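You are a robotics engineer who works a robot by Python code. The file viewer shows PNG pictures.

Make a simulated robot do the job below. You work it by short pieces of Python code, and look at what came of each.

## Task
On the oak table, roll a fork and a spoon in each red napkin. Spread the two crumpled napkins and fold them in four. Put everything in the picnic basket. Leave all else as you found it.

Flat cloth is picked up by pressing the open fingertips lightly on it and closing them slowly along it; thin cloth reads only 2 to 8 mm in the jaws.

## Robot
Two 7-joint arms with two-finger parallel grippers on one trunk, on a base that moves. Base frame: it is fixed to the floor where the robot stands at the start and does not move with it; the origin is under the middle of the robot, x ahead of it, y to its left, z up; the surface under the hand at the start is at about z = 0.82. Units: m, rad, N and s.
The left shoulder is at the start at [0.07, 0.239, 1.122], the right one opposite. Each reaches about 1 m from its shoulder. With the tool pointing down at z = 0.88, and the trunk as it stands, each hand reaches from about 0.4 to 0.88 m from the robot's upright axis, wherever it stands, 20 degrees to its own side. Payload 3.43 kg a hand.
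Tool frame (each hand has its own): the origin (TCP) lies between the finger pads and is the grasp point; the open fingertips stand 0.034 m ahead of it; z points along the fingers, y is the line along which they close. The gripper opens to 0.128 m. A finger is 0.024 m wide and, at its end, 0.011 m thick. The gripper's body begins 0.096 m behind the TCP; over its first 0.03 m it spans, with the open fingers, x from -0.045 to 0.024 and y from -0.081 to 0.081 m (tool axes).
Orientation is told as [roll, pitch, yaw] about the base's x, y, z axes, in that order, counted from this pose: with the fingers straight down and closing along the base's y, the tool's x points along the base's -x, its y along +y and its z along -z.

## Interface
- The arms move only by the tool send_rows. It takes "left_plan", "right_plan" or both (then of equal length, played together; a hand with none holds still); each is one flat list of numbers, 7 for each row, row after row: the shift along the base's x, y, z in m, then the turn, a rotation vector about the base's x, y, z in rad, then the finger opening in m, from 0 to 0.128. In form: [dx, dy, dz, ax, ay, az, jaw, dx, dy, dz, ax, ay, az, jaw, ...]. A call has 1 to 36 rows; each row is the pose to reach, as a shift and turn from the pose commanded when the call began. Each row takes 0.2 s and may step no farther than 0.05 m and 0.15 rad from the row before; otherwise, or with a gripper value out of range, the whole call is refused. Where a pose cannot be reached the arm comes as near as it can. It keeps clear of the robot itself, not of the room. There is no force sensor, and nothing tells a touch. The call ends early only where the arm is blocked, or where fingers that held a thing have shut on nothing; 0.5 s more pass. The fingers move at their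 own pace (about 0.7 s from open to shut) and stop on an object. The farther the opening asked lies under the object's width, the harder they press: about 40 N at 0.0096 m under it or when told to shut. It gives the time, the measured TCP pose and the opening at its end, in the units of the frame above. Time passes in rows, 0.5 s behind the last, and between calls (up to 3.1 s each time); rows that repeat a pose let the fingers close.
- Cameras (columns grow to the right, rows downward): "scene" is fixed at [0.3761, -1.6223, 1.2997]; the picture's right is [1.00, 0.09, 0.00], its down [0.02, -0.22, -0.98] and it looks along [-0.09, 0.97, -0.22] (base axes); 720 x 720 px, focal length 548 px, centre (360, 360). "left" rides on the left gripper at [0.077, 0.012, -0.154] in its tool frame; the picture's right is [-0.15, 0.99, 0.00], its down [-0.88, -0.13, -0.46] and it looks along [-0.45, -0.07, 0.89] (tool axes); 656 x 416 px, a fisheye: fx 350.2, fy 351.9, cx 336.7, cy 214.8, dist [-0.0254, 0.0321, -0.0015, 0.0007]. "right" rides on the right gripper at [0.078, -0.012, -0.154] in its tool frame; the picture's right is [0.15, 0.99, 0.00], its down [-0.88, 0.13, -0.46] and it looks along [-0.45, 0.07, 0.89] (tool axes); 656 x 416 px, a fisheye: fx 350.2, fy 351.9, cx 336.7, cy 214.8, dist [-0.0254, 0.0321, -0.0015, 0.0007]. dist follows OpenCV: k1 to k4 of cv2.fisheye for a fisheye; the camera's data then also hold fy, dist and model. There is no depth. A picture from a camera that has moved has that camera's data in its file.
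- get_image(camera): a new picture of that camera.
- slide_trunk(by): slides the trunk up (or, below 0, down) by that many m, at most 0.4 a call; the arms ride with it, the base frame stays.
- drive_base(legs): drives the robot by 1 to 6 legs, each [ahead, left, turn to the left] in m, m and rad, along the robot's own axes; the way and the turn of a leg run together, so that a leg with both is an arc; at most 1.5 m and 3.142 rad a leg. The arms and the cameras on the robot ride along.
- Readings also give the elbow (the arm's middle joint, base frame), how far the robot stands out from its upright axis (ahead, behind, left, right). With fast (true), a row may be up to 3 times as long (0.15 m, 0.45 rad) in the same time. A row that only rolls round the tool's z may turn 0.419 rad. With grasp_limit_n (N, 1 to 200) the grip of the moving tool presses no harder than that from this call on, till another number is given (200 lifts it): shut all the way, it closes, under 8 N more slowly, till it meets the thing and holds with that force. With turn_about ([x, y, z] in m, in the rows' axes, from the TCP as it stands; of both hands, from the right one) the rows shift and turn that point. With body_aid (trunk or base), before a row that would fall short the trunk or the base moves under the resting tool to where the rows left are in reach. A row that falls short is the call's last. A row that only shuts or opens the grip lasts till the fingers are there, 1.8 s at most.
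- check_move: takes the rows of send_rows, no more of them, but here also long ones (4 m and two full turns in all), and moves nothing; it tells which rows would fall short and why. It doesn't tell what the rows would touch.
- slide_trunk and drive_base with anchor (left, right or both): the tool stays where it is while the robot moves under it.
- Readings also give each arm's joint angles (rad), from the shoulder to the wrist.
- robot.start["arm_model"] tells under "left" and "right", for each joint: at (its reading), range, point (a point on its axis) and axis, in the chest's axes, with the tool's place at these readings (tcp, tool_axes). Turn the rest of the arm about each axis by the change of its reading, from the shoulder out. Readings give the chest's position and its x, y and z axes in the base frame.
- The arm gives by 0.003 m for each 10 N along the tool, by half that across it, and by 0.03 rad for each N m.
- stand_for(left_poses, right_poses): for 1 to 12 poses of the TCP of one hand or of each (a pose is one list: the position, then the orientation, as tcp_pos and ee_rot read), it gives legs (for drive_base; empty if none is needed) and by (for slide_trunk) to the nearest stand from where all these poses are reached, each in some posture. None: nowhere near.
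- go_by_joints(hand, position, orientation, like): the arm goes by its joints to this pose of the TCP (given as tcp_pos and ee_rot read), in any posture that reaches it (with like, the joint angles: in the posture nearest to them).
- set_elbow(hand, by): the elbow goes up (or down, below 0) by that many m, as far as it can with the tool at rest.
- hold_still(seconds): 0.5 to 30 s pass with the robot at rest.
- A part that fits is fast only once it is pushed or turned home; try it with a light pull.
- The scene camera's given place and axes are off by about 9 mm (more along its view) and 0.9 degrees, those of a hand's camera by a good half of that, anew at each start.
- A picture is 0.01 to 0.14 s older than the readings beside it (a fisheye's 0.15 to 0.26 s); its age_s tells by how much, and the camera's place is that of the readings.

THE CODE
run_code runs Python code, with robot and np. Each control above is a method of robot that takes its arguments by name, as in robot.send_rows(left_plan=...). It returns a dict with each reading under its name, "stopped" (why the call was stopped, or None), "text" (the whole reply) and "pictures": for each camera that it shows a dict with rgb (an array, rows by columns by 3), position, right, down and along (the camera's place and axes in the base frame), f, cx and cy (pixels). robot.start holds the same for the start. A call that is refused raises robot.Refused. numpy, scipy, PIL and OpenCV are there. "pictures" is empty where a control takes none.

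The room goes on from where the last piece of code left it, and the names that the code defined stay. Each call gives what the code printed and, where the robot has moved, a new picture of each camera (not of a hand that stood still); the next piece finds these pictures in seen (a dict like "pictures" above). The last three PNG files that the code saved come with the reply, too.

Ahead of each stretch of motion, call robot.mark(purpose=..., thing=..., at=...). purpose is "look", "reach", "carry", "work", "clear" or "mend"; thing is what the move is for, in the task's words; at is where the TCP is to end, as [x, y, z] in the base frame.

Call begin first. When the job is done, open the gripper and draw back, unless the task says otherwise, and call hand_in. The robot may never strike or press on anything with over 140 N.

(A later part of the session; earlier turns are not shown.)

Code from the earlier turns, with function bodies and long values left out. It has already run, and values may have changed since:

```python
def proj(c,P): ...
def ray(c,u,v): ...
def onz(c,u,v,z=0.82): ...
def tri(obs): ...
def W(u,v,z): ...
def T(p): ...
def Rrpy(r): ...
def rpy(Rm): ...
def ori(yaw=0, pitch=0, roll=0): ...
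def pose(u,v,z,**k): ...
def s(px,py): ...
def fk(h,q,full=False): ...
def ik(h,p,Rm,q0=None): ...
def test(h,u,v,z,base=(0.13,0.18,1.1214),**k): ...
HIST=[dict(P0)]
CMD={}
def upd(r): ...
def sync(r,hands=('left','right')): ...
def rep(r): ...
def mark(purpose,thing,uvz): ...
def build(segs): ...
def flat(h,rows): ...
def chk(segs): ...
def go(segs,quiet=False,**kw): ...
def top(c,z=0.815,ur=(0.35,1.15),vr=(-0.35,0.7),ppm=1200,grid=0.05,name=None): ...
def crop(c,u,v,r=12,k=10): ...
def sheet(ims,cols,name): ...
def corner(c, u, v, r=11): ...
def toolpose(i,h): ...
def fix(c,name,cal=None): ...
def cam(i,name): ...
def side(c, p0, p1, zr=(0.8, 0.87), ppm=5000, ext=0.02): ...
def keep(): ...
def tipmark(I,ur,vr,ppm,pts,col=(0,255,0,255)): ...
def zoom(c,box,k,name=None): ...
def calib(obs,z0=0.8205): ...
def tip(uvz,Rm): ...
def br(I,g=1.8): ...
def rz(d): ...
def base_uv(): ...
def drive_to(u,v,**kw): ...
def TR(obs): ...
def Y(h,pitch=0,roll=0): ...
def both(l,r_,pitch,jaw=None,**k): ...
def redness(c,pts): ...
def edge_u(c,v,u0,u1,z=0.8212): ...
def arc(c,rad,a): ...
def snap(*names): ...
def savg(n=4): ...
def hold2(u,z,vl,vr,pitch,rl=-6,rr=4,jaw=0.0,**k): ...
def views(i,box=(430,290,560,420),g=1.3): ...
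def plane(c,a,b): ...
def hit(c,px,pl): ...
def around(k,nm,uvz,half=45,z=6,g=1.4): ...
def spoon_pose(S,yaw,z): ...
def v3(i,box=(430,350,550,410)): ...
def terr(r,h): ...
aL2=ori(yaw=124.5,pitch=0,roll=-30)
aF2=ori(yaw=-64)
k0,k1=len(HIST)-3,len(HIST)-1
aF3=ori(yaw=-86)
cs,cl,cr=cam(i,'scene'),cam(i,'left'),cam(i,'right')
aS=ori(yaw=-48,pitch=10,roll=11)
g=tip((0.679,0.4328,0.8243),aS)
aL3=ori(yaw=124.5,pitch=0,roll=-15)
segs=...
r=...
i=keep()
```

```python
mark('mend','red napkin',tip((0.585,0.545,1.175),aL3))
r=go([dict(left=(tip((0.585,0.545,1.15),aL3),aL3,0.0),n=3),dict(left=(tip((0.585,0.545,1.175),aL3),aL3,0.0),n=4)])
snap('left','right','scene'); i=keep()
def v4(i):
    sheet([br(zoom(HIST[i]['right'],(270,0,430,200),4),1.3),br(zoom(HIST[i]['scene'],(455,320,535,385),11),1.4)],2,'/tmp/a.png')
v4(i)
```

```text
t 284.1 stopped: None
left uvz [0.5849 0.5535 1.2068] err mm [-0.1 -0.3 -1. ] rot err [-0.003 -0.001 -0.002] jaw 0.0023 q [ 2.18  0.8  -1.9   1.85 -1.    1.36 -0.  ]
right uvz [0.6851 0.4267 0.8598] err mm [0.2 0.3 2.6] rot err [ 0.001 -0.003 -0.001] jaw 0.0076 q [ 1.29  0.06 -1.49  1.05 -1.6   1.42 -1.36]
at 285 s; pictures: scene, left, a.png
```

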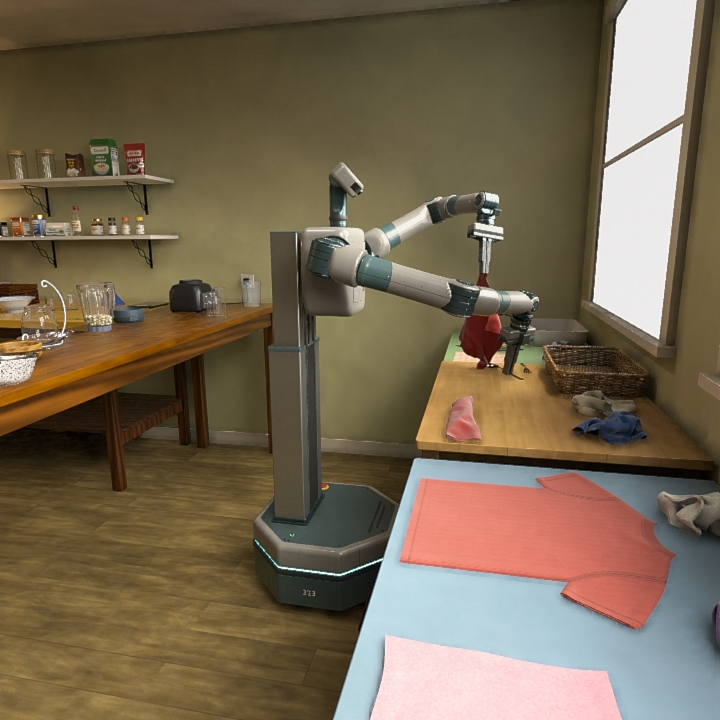

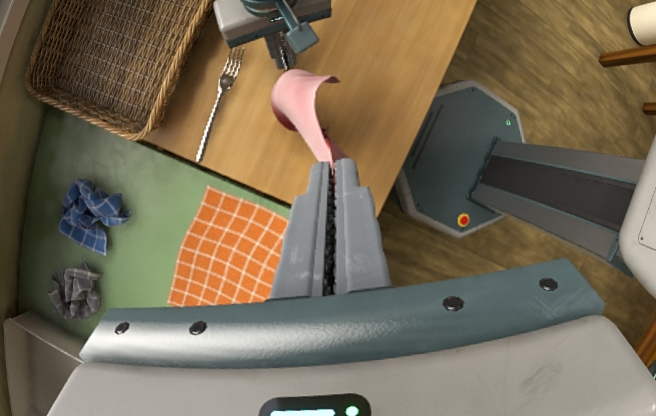

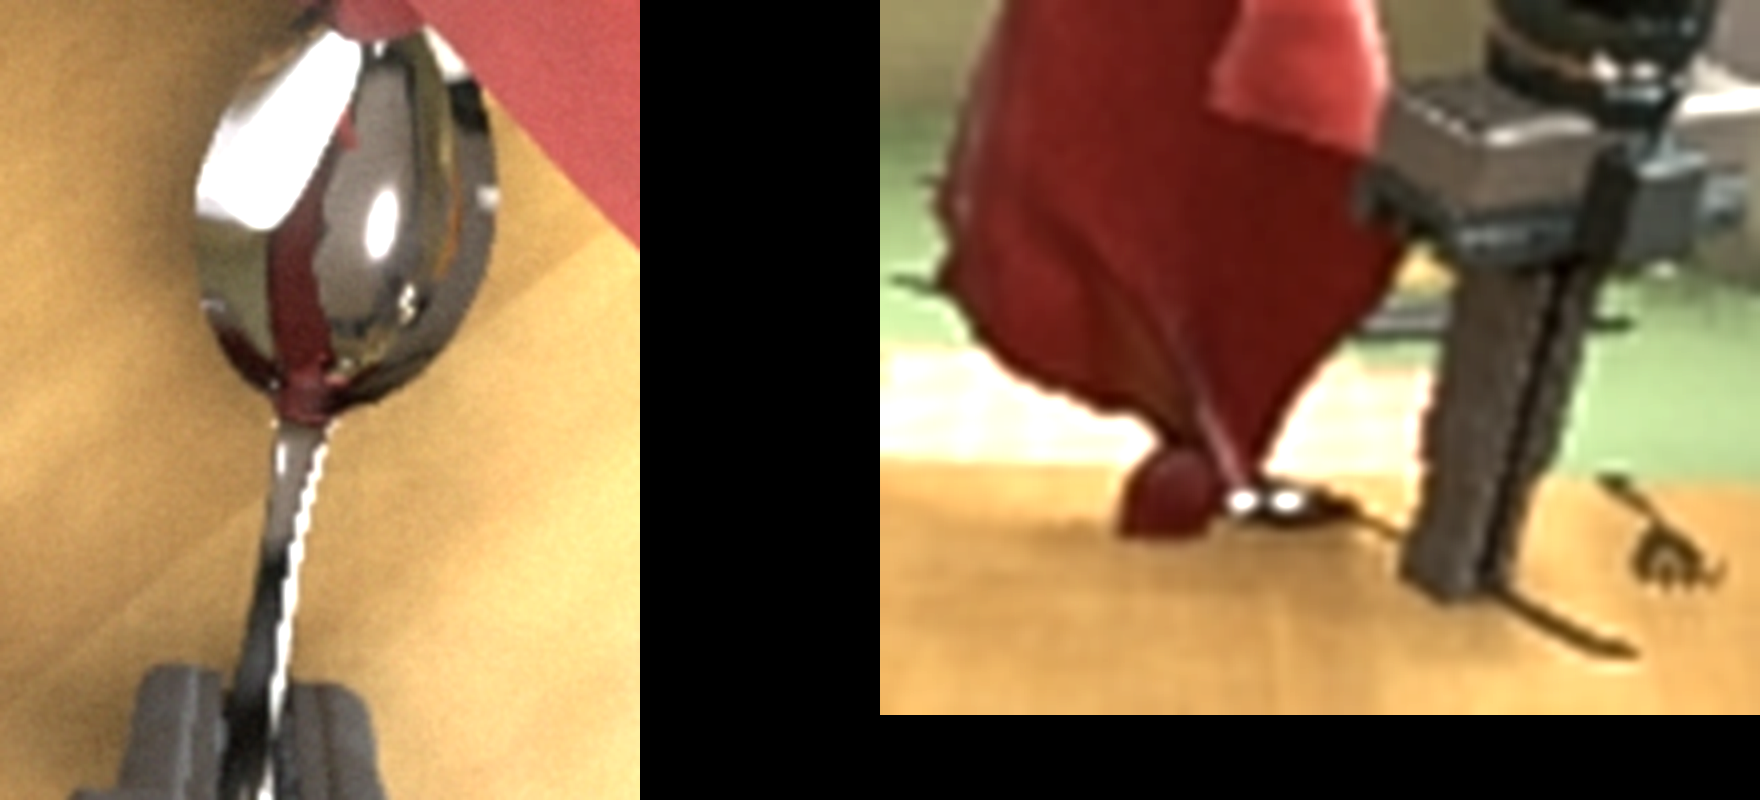

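```python
def perr(r,h): return 1000*T(np.array(r[h+'_tcp_pos'])-CMD[h][0])
mark('mend','red napkin',tip((0.57,0.575,1.21),aL3))
mx=2.6
for k,(uu,vv,zz) in enumerate(((0.578,0.56,1.185),(0.572,0.575,1.194),(0.566,0.59,1.202))):
    r=go([dict(left=(tip((uu,vv,zz),aL3),aL3,0.0),right=(None,None,0.0),n=3)],quiet=True,grasp_limit_n=34)
    e=perr(r,'right'); print(zz,'R',np.round(e,1),'L',np.round(perr(r,'left'),1),r['left_grip_width'],r['right_grip_width'])
    if r['stopped'] or e[2]<0.5*mx or e[2]>9: break
    mx=max(mx,e[2])
snap('left','right','scene'); i=keep(); v4(i)
```

```text
1.185 R [0.3 0.4 4.8] L [ 0.1 -0.5 -0.6] 0.0023 0.0076
1.194 R [0.6 0.8 6.7] L [ 0.2 -0.8 -1.5] 0.0023 0.0076
1.202 R [-0.2  1.5  3.5] L [ 0.7  0.4 -0.2] 0.0023 0.0013
at 289 s; pictures: scene, right, left, a.png
```

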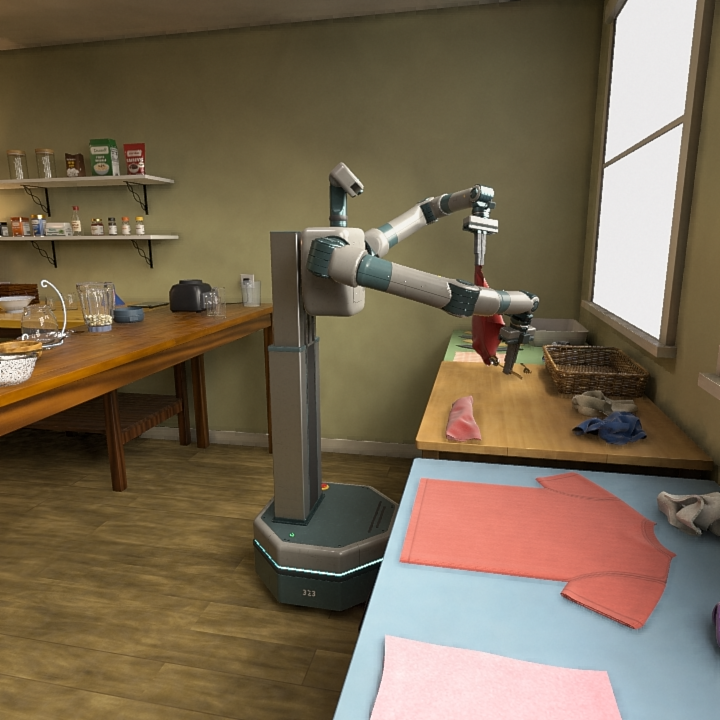

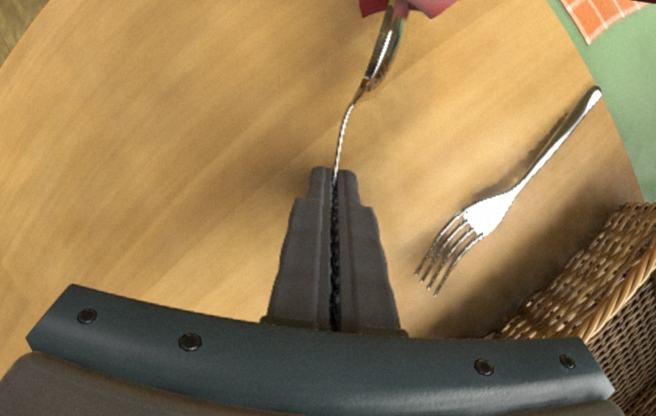

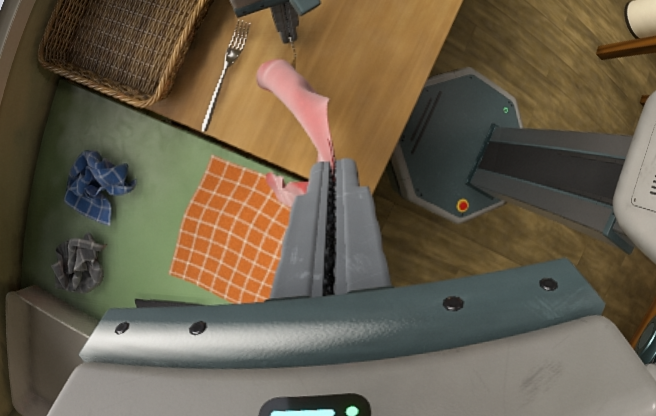

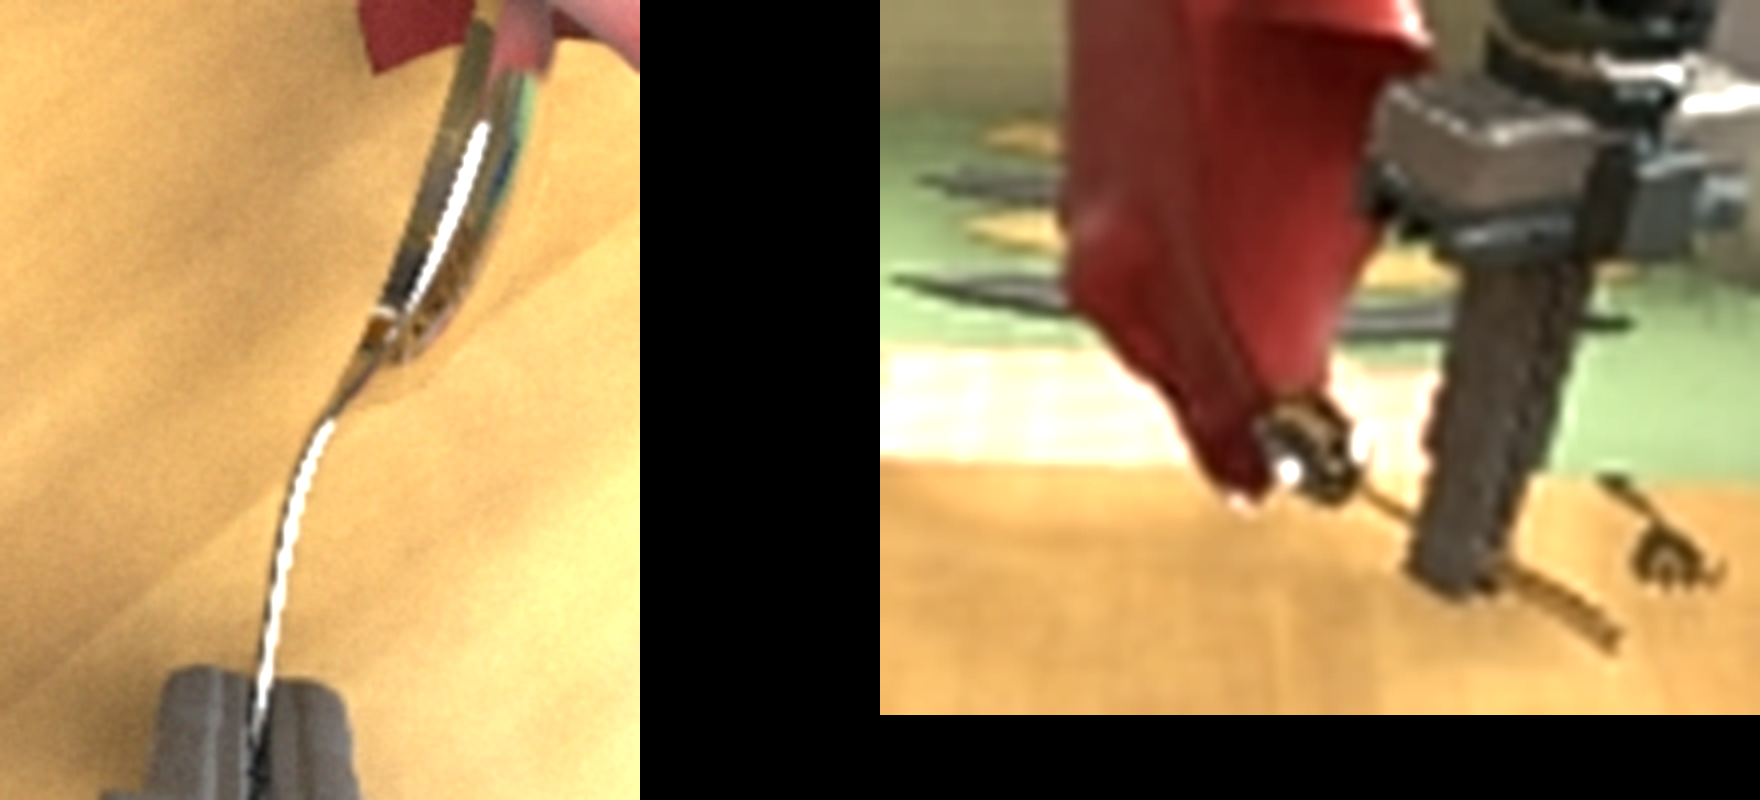

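```python
def Rsp(S,yaw,zt,dx=0.098,dy=0.012):
    a=np.radians(yaw); ax=np.array([np.cos(a),np.sin(a)]); lat=np.array([-np.sin(a),np.cos(a)])
    p=np.array(S[:2])+dx*ax-dy*lat
    return ((p[0],p[1],zt),ori(yaw=yaw),0.0)
aL4=ori(yaw=90,roll=-40)
S_=np.array([0.575,0.215])
segs=[dict(left=(tip((0.57,0.58,1.16),aL3),aL3,0.0),right=((0.685,0.427,0.875),aS,0.0),n=2),
      dict(left=(tip((0.575,0.56,1.08),aL3),aL3,0.0),right=((0.68,0.36,0.915),ori(yaw=-40,pitch=5,roll=5),0.0),n=4),
      dict(left=(tip((0.575,0.535,0.945),aL4),aL4,0.0),right=Rsp(S_,-15,0.915),n=8)]
chk(segs)
mark('mend','spoon',segs[-1]['right'][0])
r=go(segs,grasp_limit_n=40)
snap('left','right','scene'); i=keep(); v3(i,(430,310,570,410))
```

```text
14 rows: every row is in reach
t 295.6 stopped: None
left uvz [0.5753 0.5565 0.971 ] err mm [ 0.3 -0.3 -0. ] rot err [-0.009 -0.     0.002] jaw 0.0023 q [ 1.57  1.04 -1.84  1.93 -1.09  0.82 -0.96]
right uvz [0.6665 0.1783 0.9153] err mm [-0.   0.3  0.3] rot err [ 0.002  0.001 -0.004] jaw 0.0017 q [ 1.41  0.59 -1.57  1.63 -1.71  1.49 -1.83]
at 296 s; pictures: scene, right, left, a.png, e.png
```

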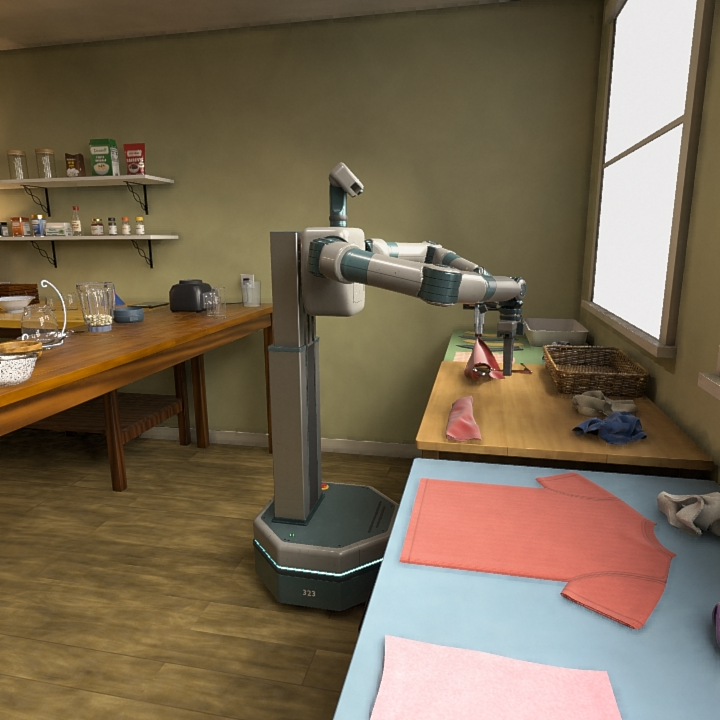

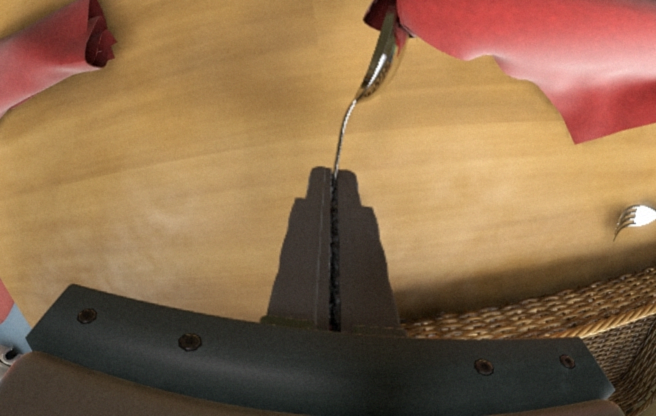

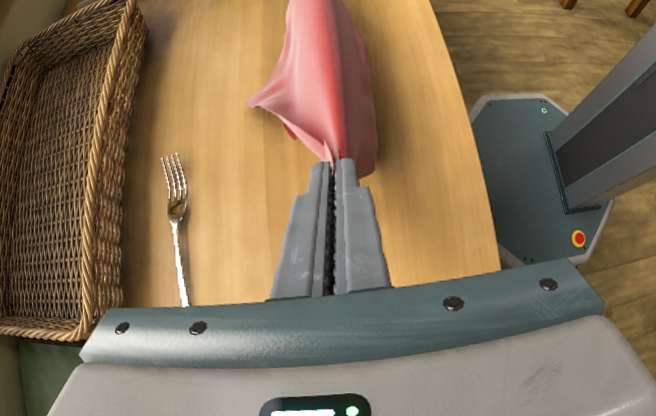

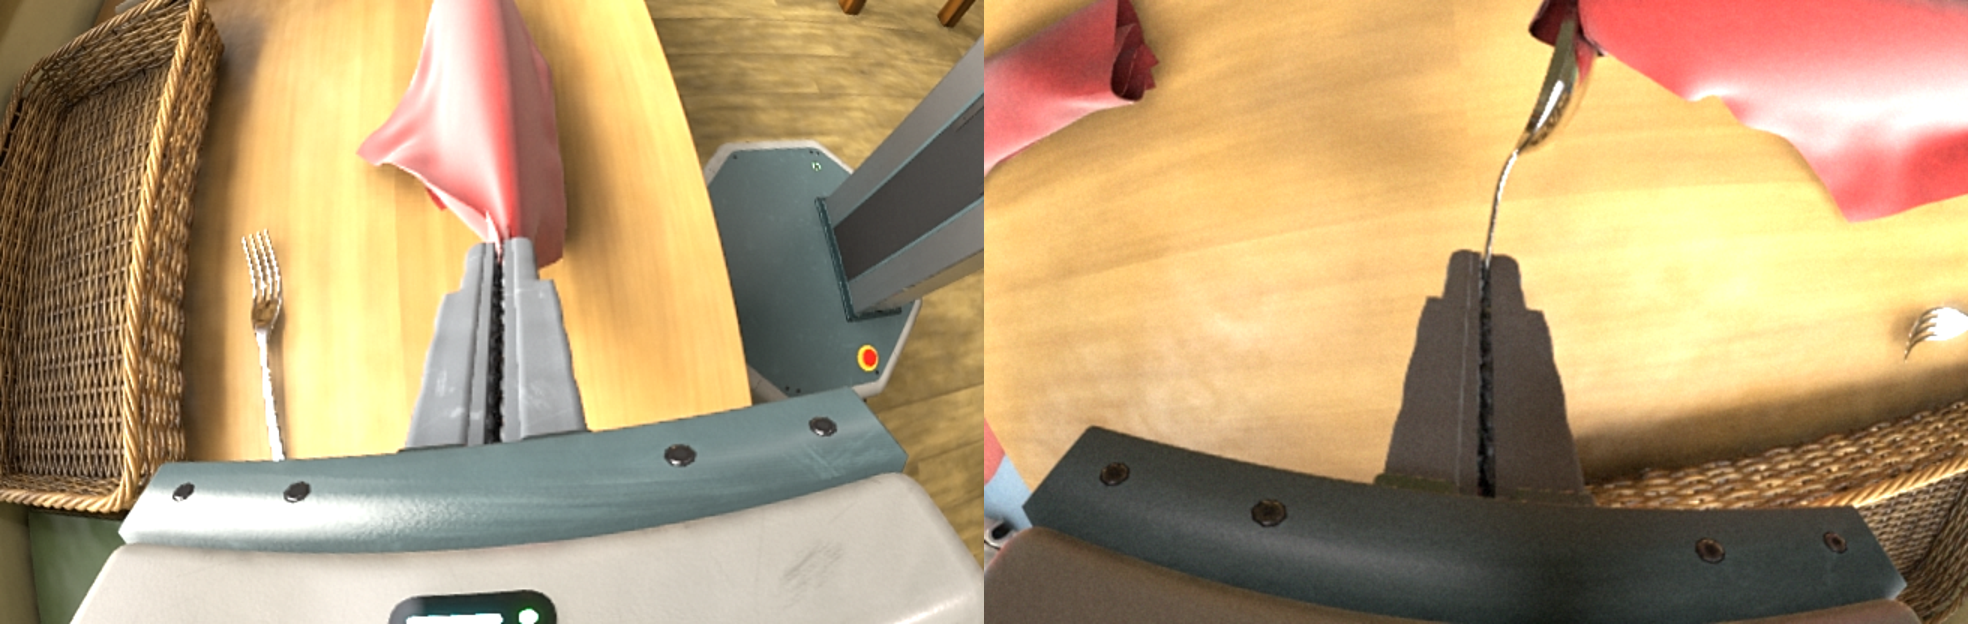

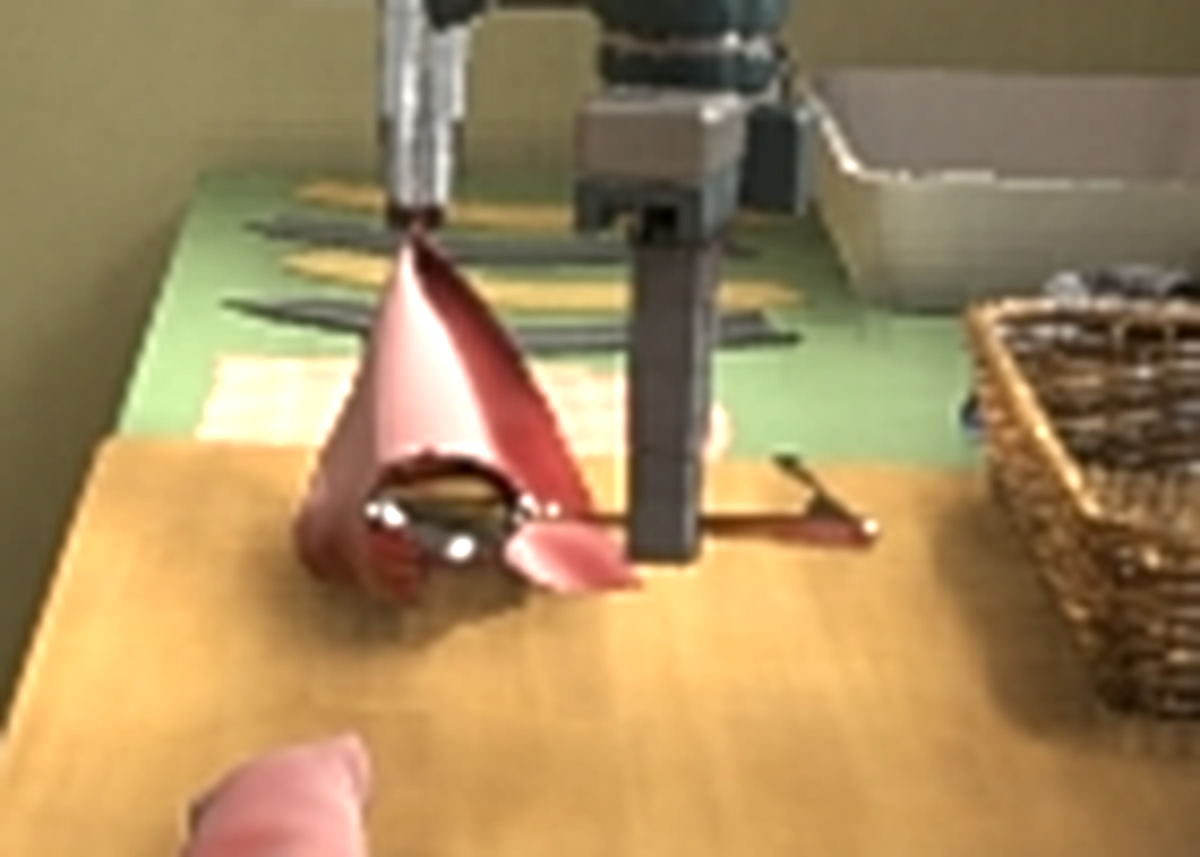

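```python
mark('mend','red napkin',tip((0.575,0.585,0.915),aL4))
vL=0.555; mx=0
for k in range(4):
    r=go([dict(left=(tip((0.575,vL,0.915),aL4),aL4,0.0),n=3)],quiet=True)
    e=terr(r,'left'); F=-e[0]/0.0066
    print(round(vL,3),'F',round(F,1),'Lrot',np.round(e,3),'Rrot',np.round(terr(r,'right'),3),'R',np.round(perr(r,'right'),1),r['left_grip_width'],r['right_grip_width'])
    if r['stopped'] or F>5.5 or F<0.5*mx or r['right_grip_width']>0.005: break
    mx=max(mx,F); vL+=0.014
snap('left','right','scene'); i=keep(); v3(i,(430,310,570,410))
```

```text
0.555 F 1.6 Lrot [-0.011  0.002  0.   ] Rrot [ 0.005  0.003 -0.011] R [-0.   1.2  0.3] 0.0023 0.0017
0.569 F 1.8 Lrot [-0.012  0.002  0.   ] Rrot [ 0.006  0.002 -0.016] R [-0.2  1.7  0.5] 0.002 0.0017
0.583 F 0.6 Lrot [-0.004 -0.     0.002] Rrot [0.001 0.002 0.002] R [-0.4 -0.3  0.5] 0.002 0.0013
at 300 s; pictures: scene, left, a.png, e.png
```

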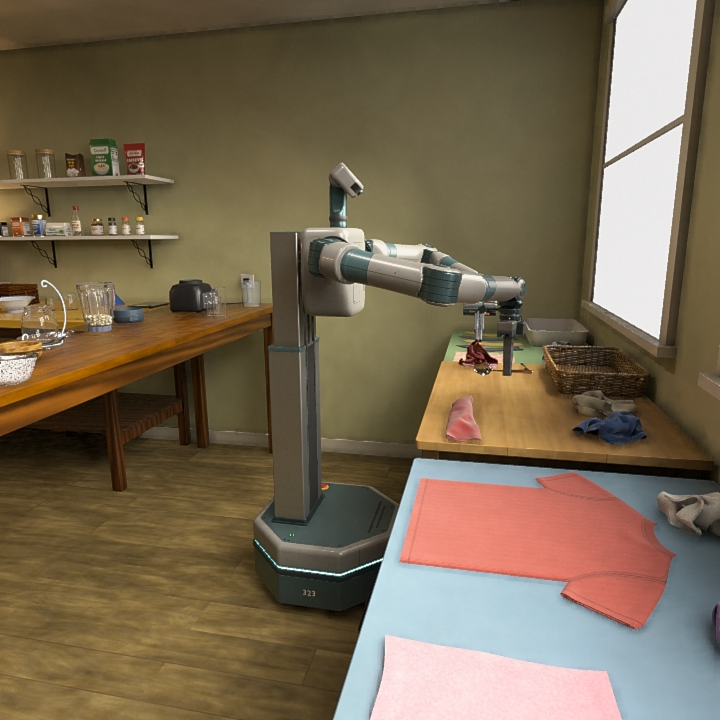

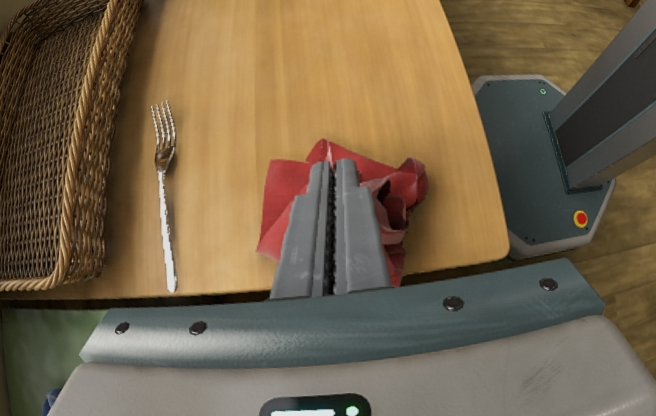

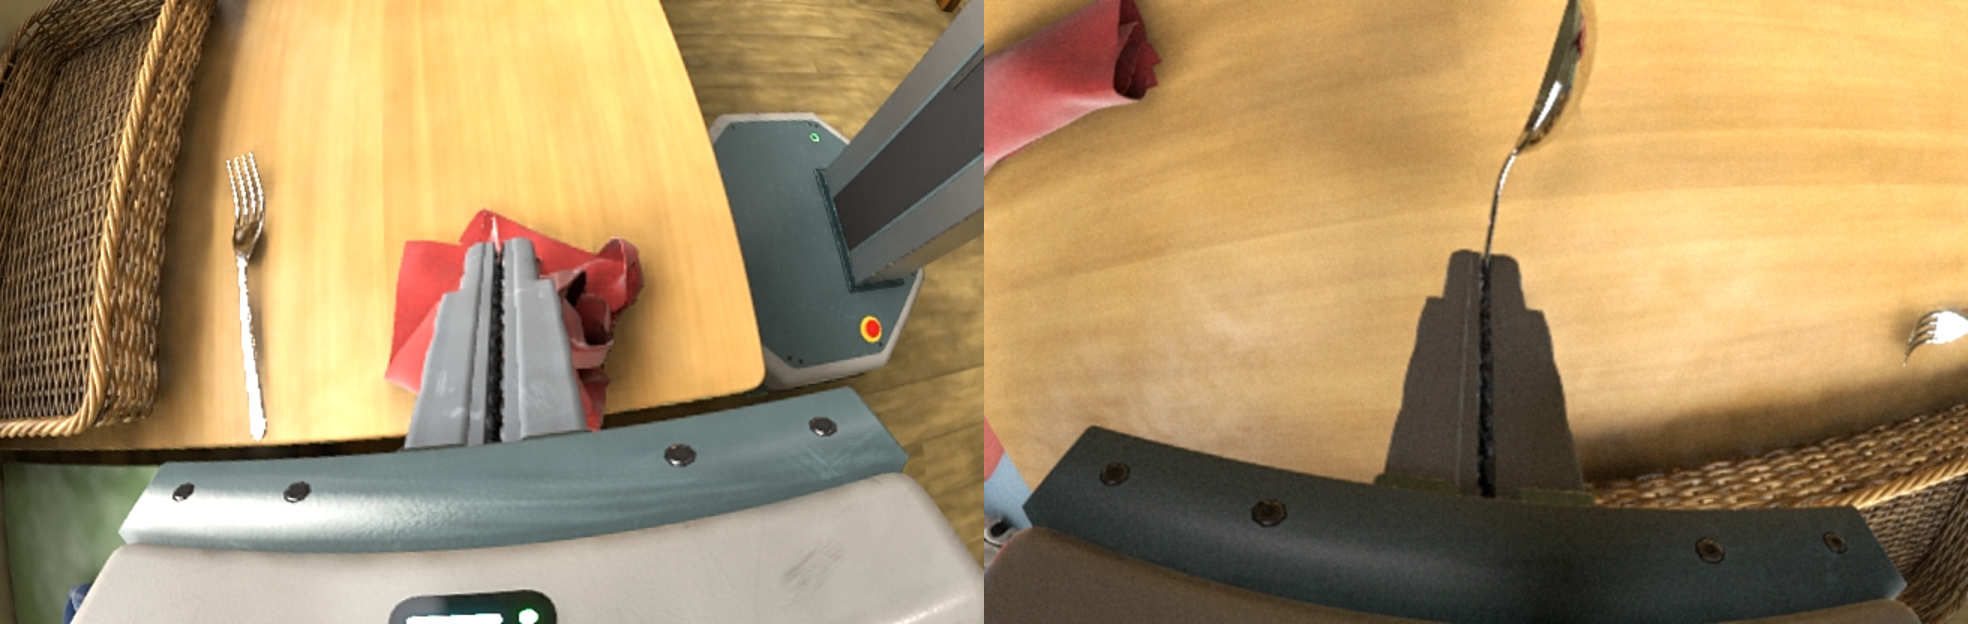

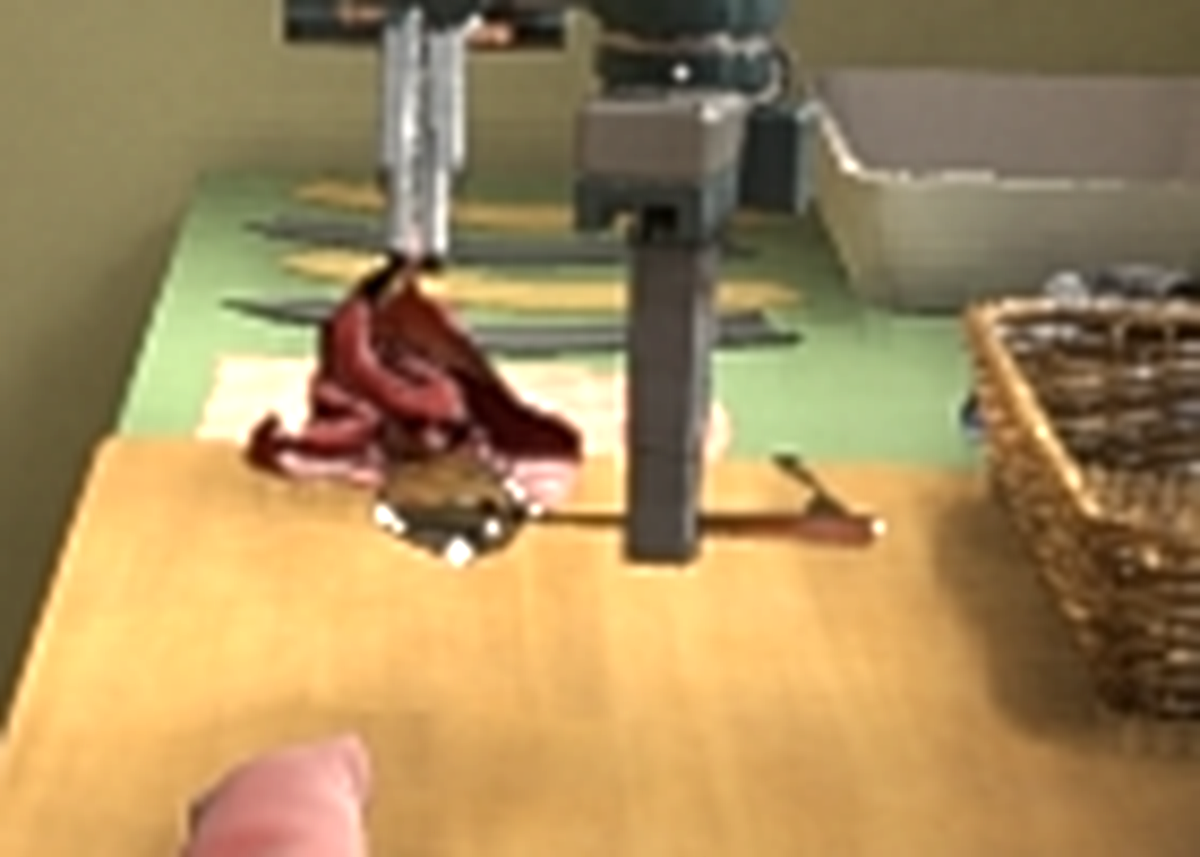

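```python
aD=ori(yaw=0,roll=-30)
aL5=ori(yaw=90,roll=-5)
g0=tip((0.712,-0.035,0.868),aD); g1=tip((0.712,-0.035,0.8315),aD)
segs=[dict(right=((0.705,0.05,0.93),ori(yaw=-5,roll=-15),0.0),left=(tip((0.58,0.54,1.05),aL4),ori(yaw=90,roll=-22),0.0),n=5),
      dict(right=(g0,aD,0.0),left=(tip((0.58,0.47,1.19),aL5),aL5,0.0),n=5),
      dict(right=(g1,aD,0.0),n=5)]
chk(segs)
mark('carry','spoon',g1)
r=go(segs)
snap('left','right','scene'); i=keep(); v3(i,(420,260,600,440))
```

```text
15 rows: every row is in reach
t 304.1 stopped: None
left uvz [0.5798 0.472  1.2241] err mm [-0.2 -1.   0.2] rot err [-0.005 -0.002  0.002] jaw 0.002 q [ 2.17  0.56 -1.82  1.8  -1.03  1.46 -0.4 ]
right uvz [ 0.7118 -0.0185  0.8627] err mm [-0.2 -0.5  1.8] rot err [-0.001  0.004  0.   ] jaw 0.0017 q [ 1.43  0.6  -1.82  1.38 -1.98  1.62 -2.29]
at 305 s; pictures: scene, right, left, a.png, e.png
```

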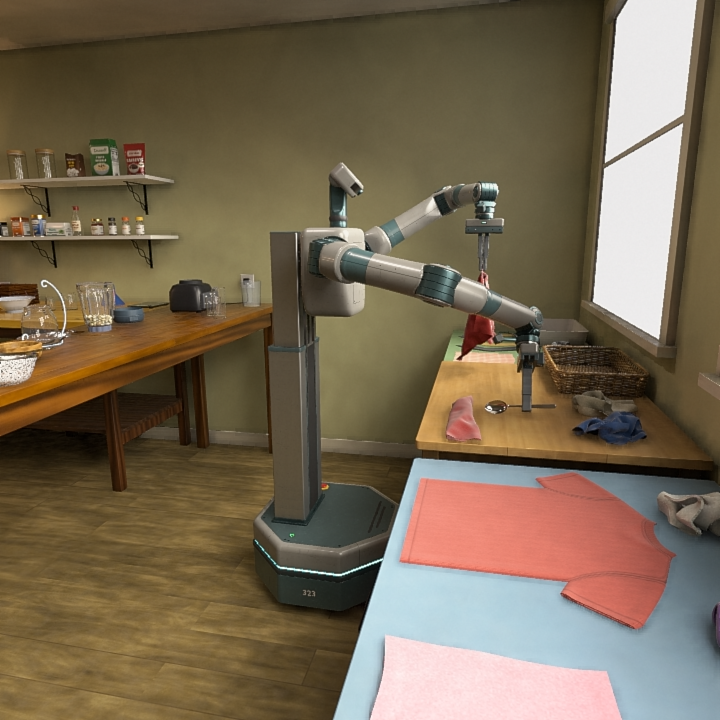

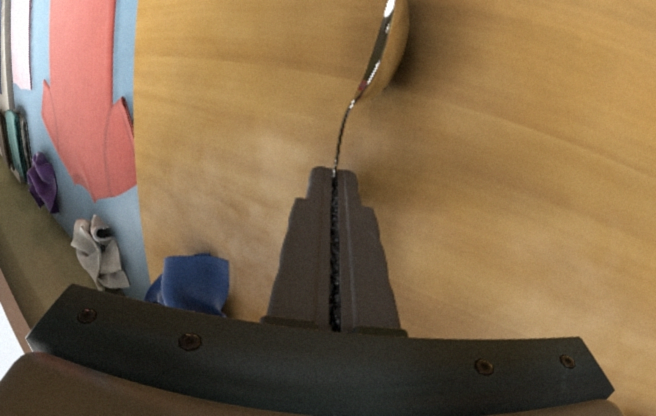

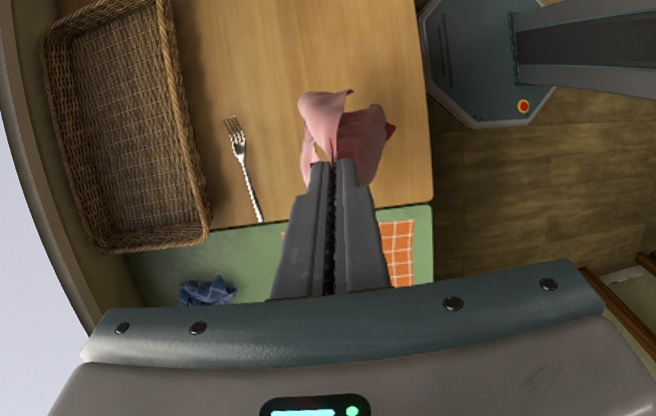

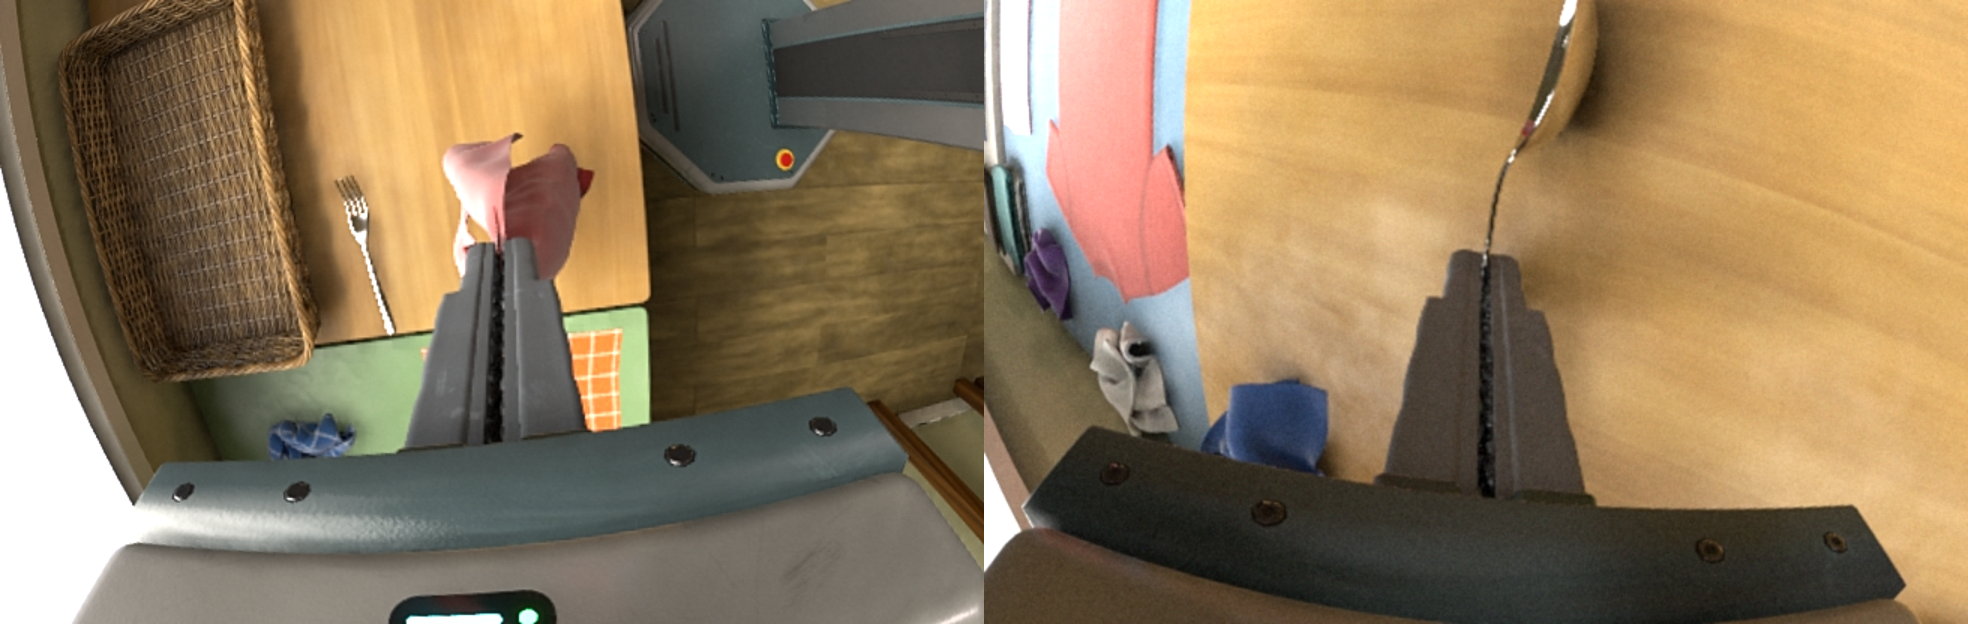

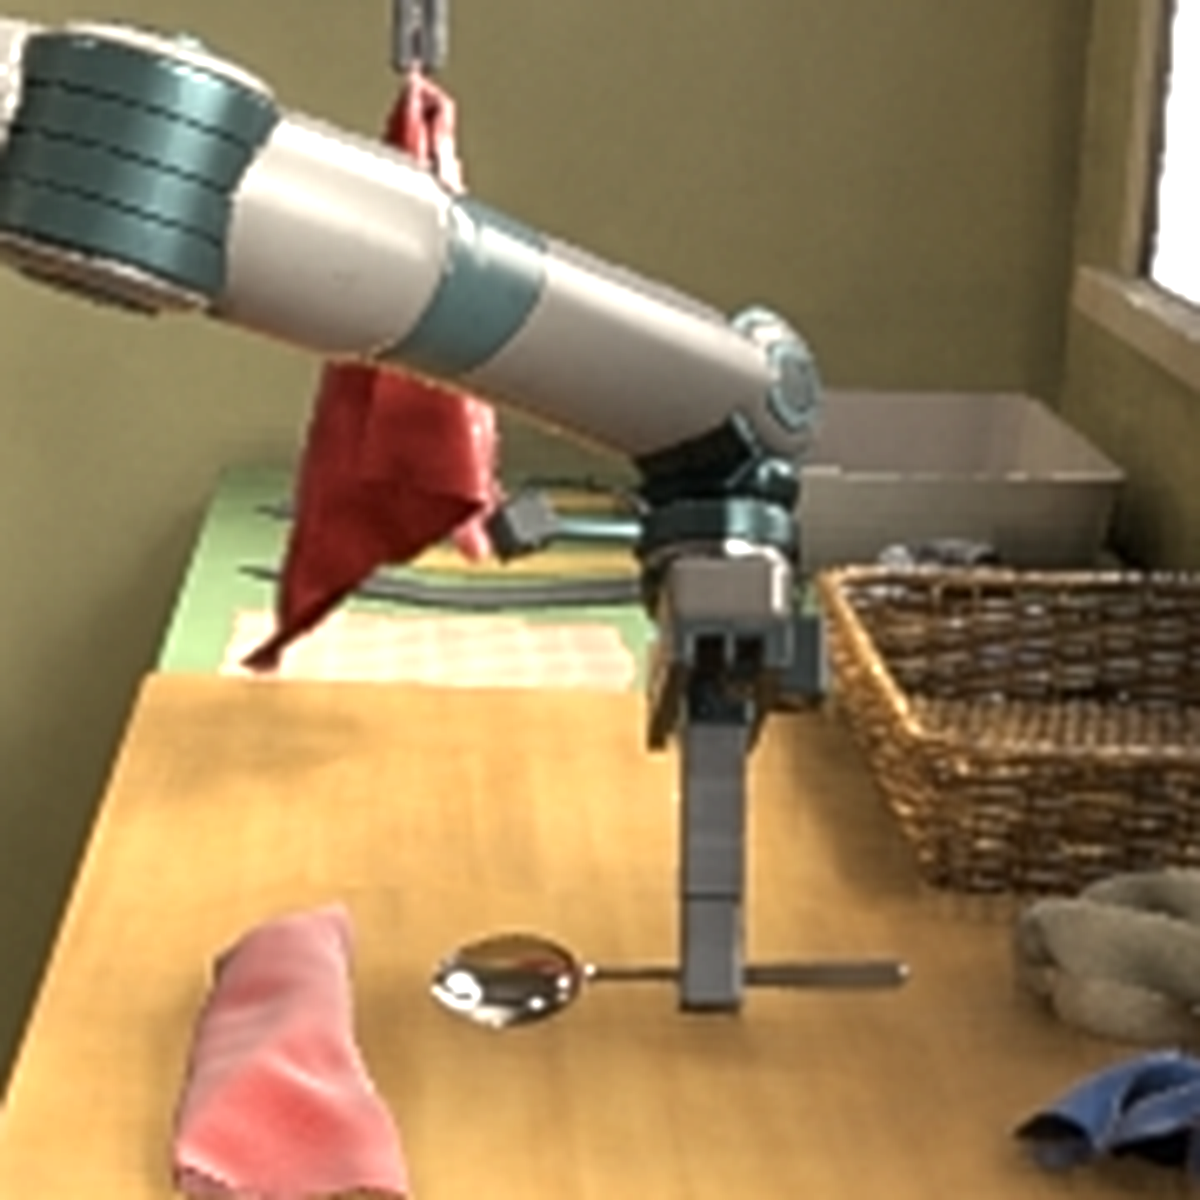

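```python
mark('clear','spoon',(0.70,0.02,0.93))
r=go([dict(right=(tip((0.712,-0.035,0.8335),aD),aD,0.005),n=2),dict(right=(tip((0.712,-0.035,0.8345),aD),aD,0.016),n=4),
      dict(right=(tip((0.712,-0.020,0.862),aD),aD,0.02),n=3),dict(right=((0.70,0.03,0.93),aD,0.03),n=1)],quiet=True)
snap('right'); iSp=keep()
aG=ori(yaw=-90,roll=65)
segs=[dict(right=((0.60,0.22,0.97),aG,0.06),n=12)]
chk(segs)
mark('reach','red napkin',(0.59,0.40,0.96))
r=go(segs)
snap('left','right','scene'); i=keep(); v3(i,(420,260,600,440))
```

```text
16 rows: every row is in reach
t 312.2 stopped: None
left uvz [0.5804 0.4728 1.2244] err mm [ 0.4 -0.2  0.5] rot err [-0.004 -0.002  0.002] jaw 0.002 q [ 2.17  0.56 -1.82  1.8  -1.03  1.46 -0.41]
right uvz [0.6    0.2199 0.9706] err mm [ 0.  -0.1  0.6] rot err [-0.    -0.002 -0.002] jaw 0.0597 q [ 0.98  0.93 -1.2   1.78 -0.92  0.84 -1.22]
at 312 s; pictures: scene, right, a.png, e.png
```

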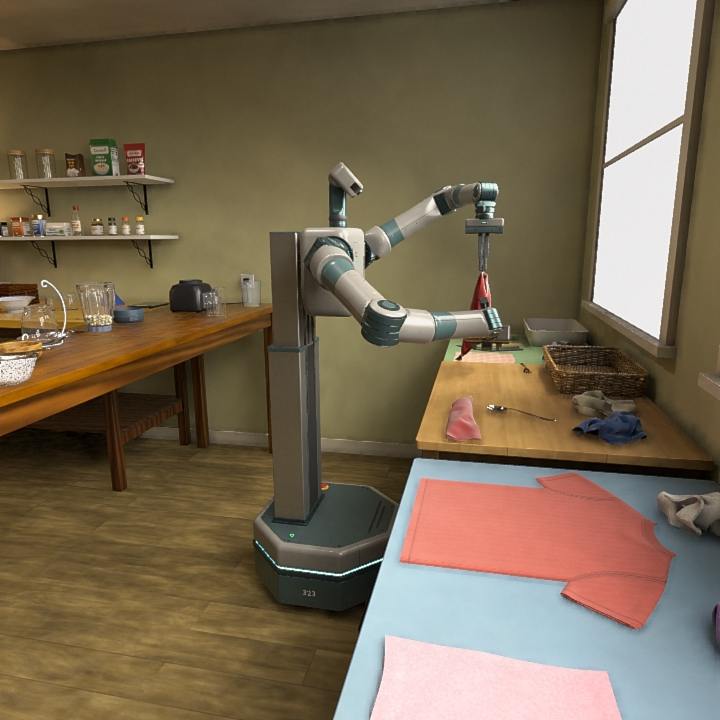

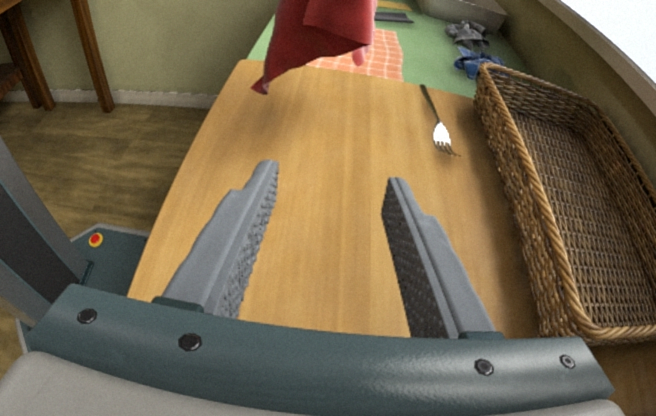

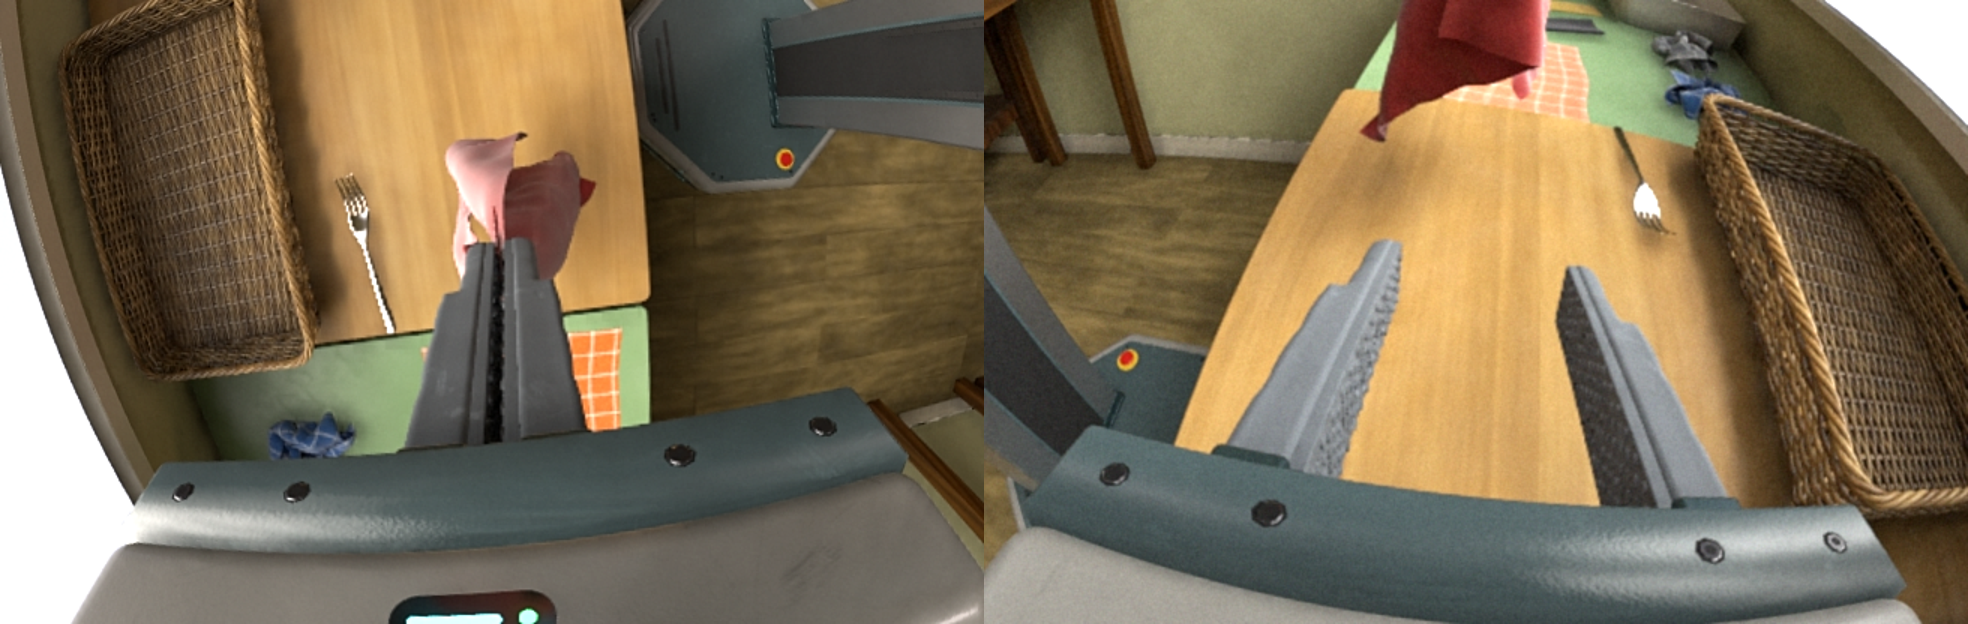

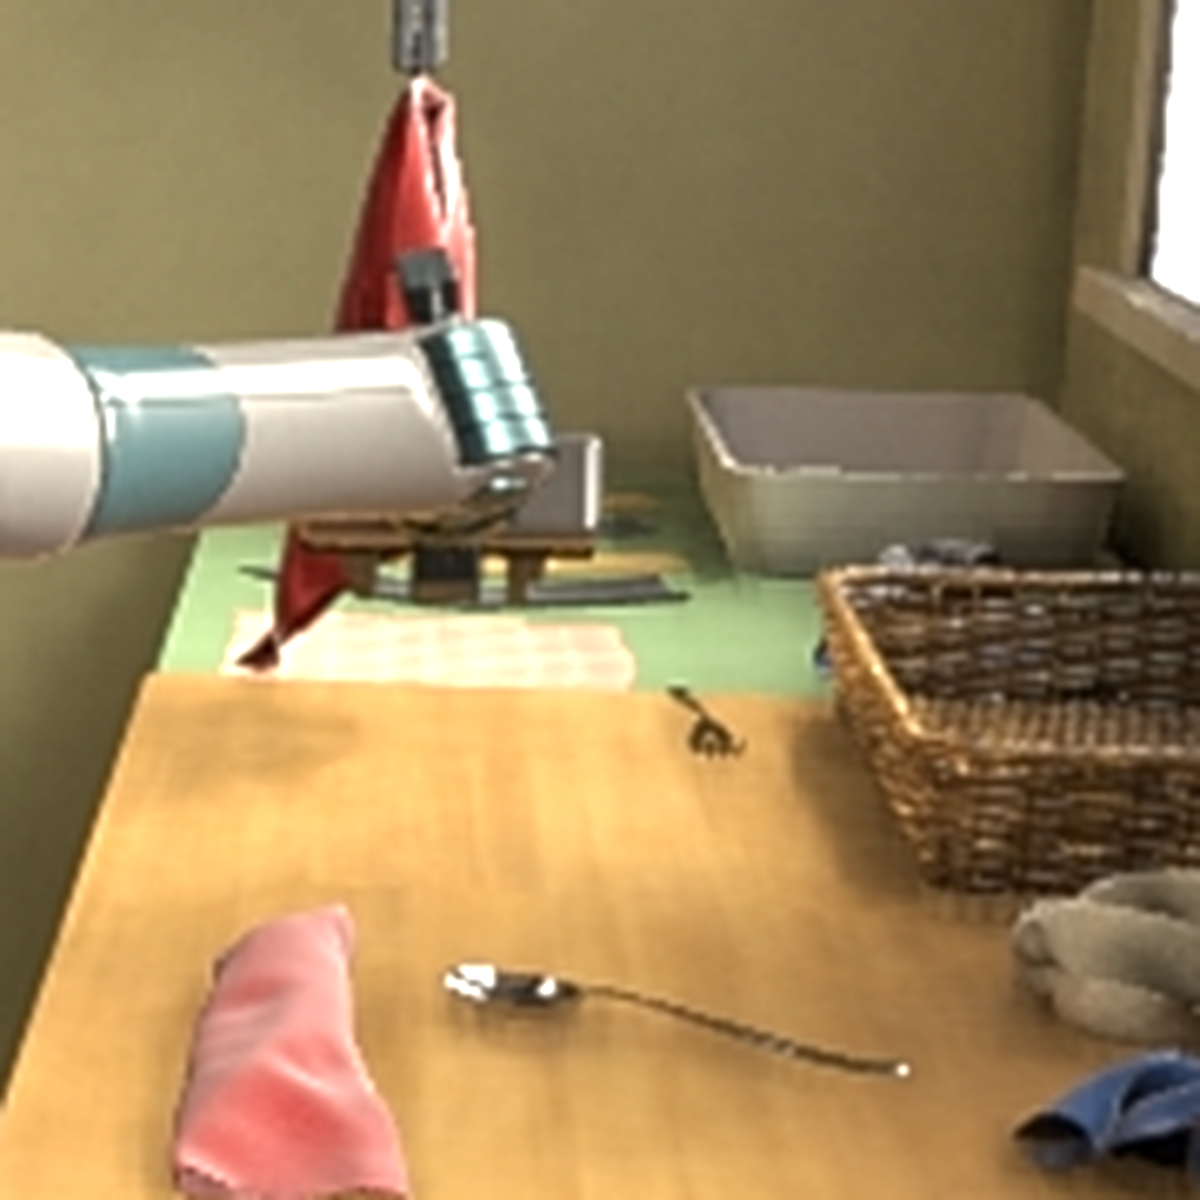

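```python
cs,cl,cr=cam(i,'scene'),cam(i,'left'),cam(i,'right')
sheet([br(zoom(HIST[i]['left'],(280,70,410,200),7),1.6),br(zoom(HIST[i]['right'],(240,0,390,110),7),1.9),br(zoom(HIST[i-2]['scene'],(450,262,510,368),8.5),1.5)],3,'/tmp/a.png')
print('D',TR([(cl,351,90.5),(cr,304,25)]))
print('B',TR([(cl,397,123),(cr,251,88),(cs,420+237/6.667,260+662/6.667)]))
print('bend',TR([(cl,298,104),(cr,371,44)]))
```

```text
D (array([0.5609, 0.4273, 0.9777]), [[0.5, -0.1], [0.7, 0.1]])
B (array([0.4935, 0.4901, 0.8597]), [[1.8, 0.2], [-1.1, 0.7], [1.1, -0.0]])
bend (array([0.6257, 0.4345, 0.9653]), [[0.8, -0.1], [1.0, 0.1]])
at 312 s; pictures: none, as the robot has not moved
```

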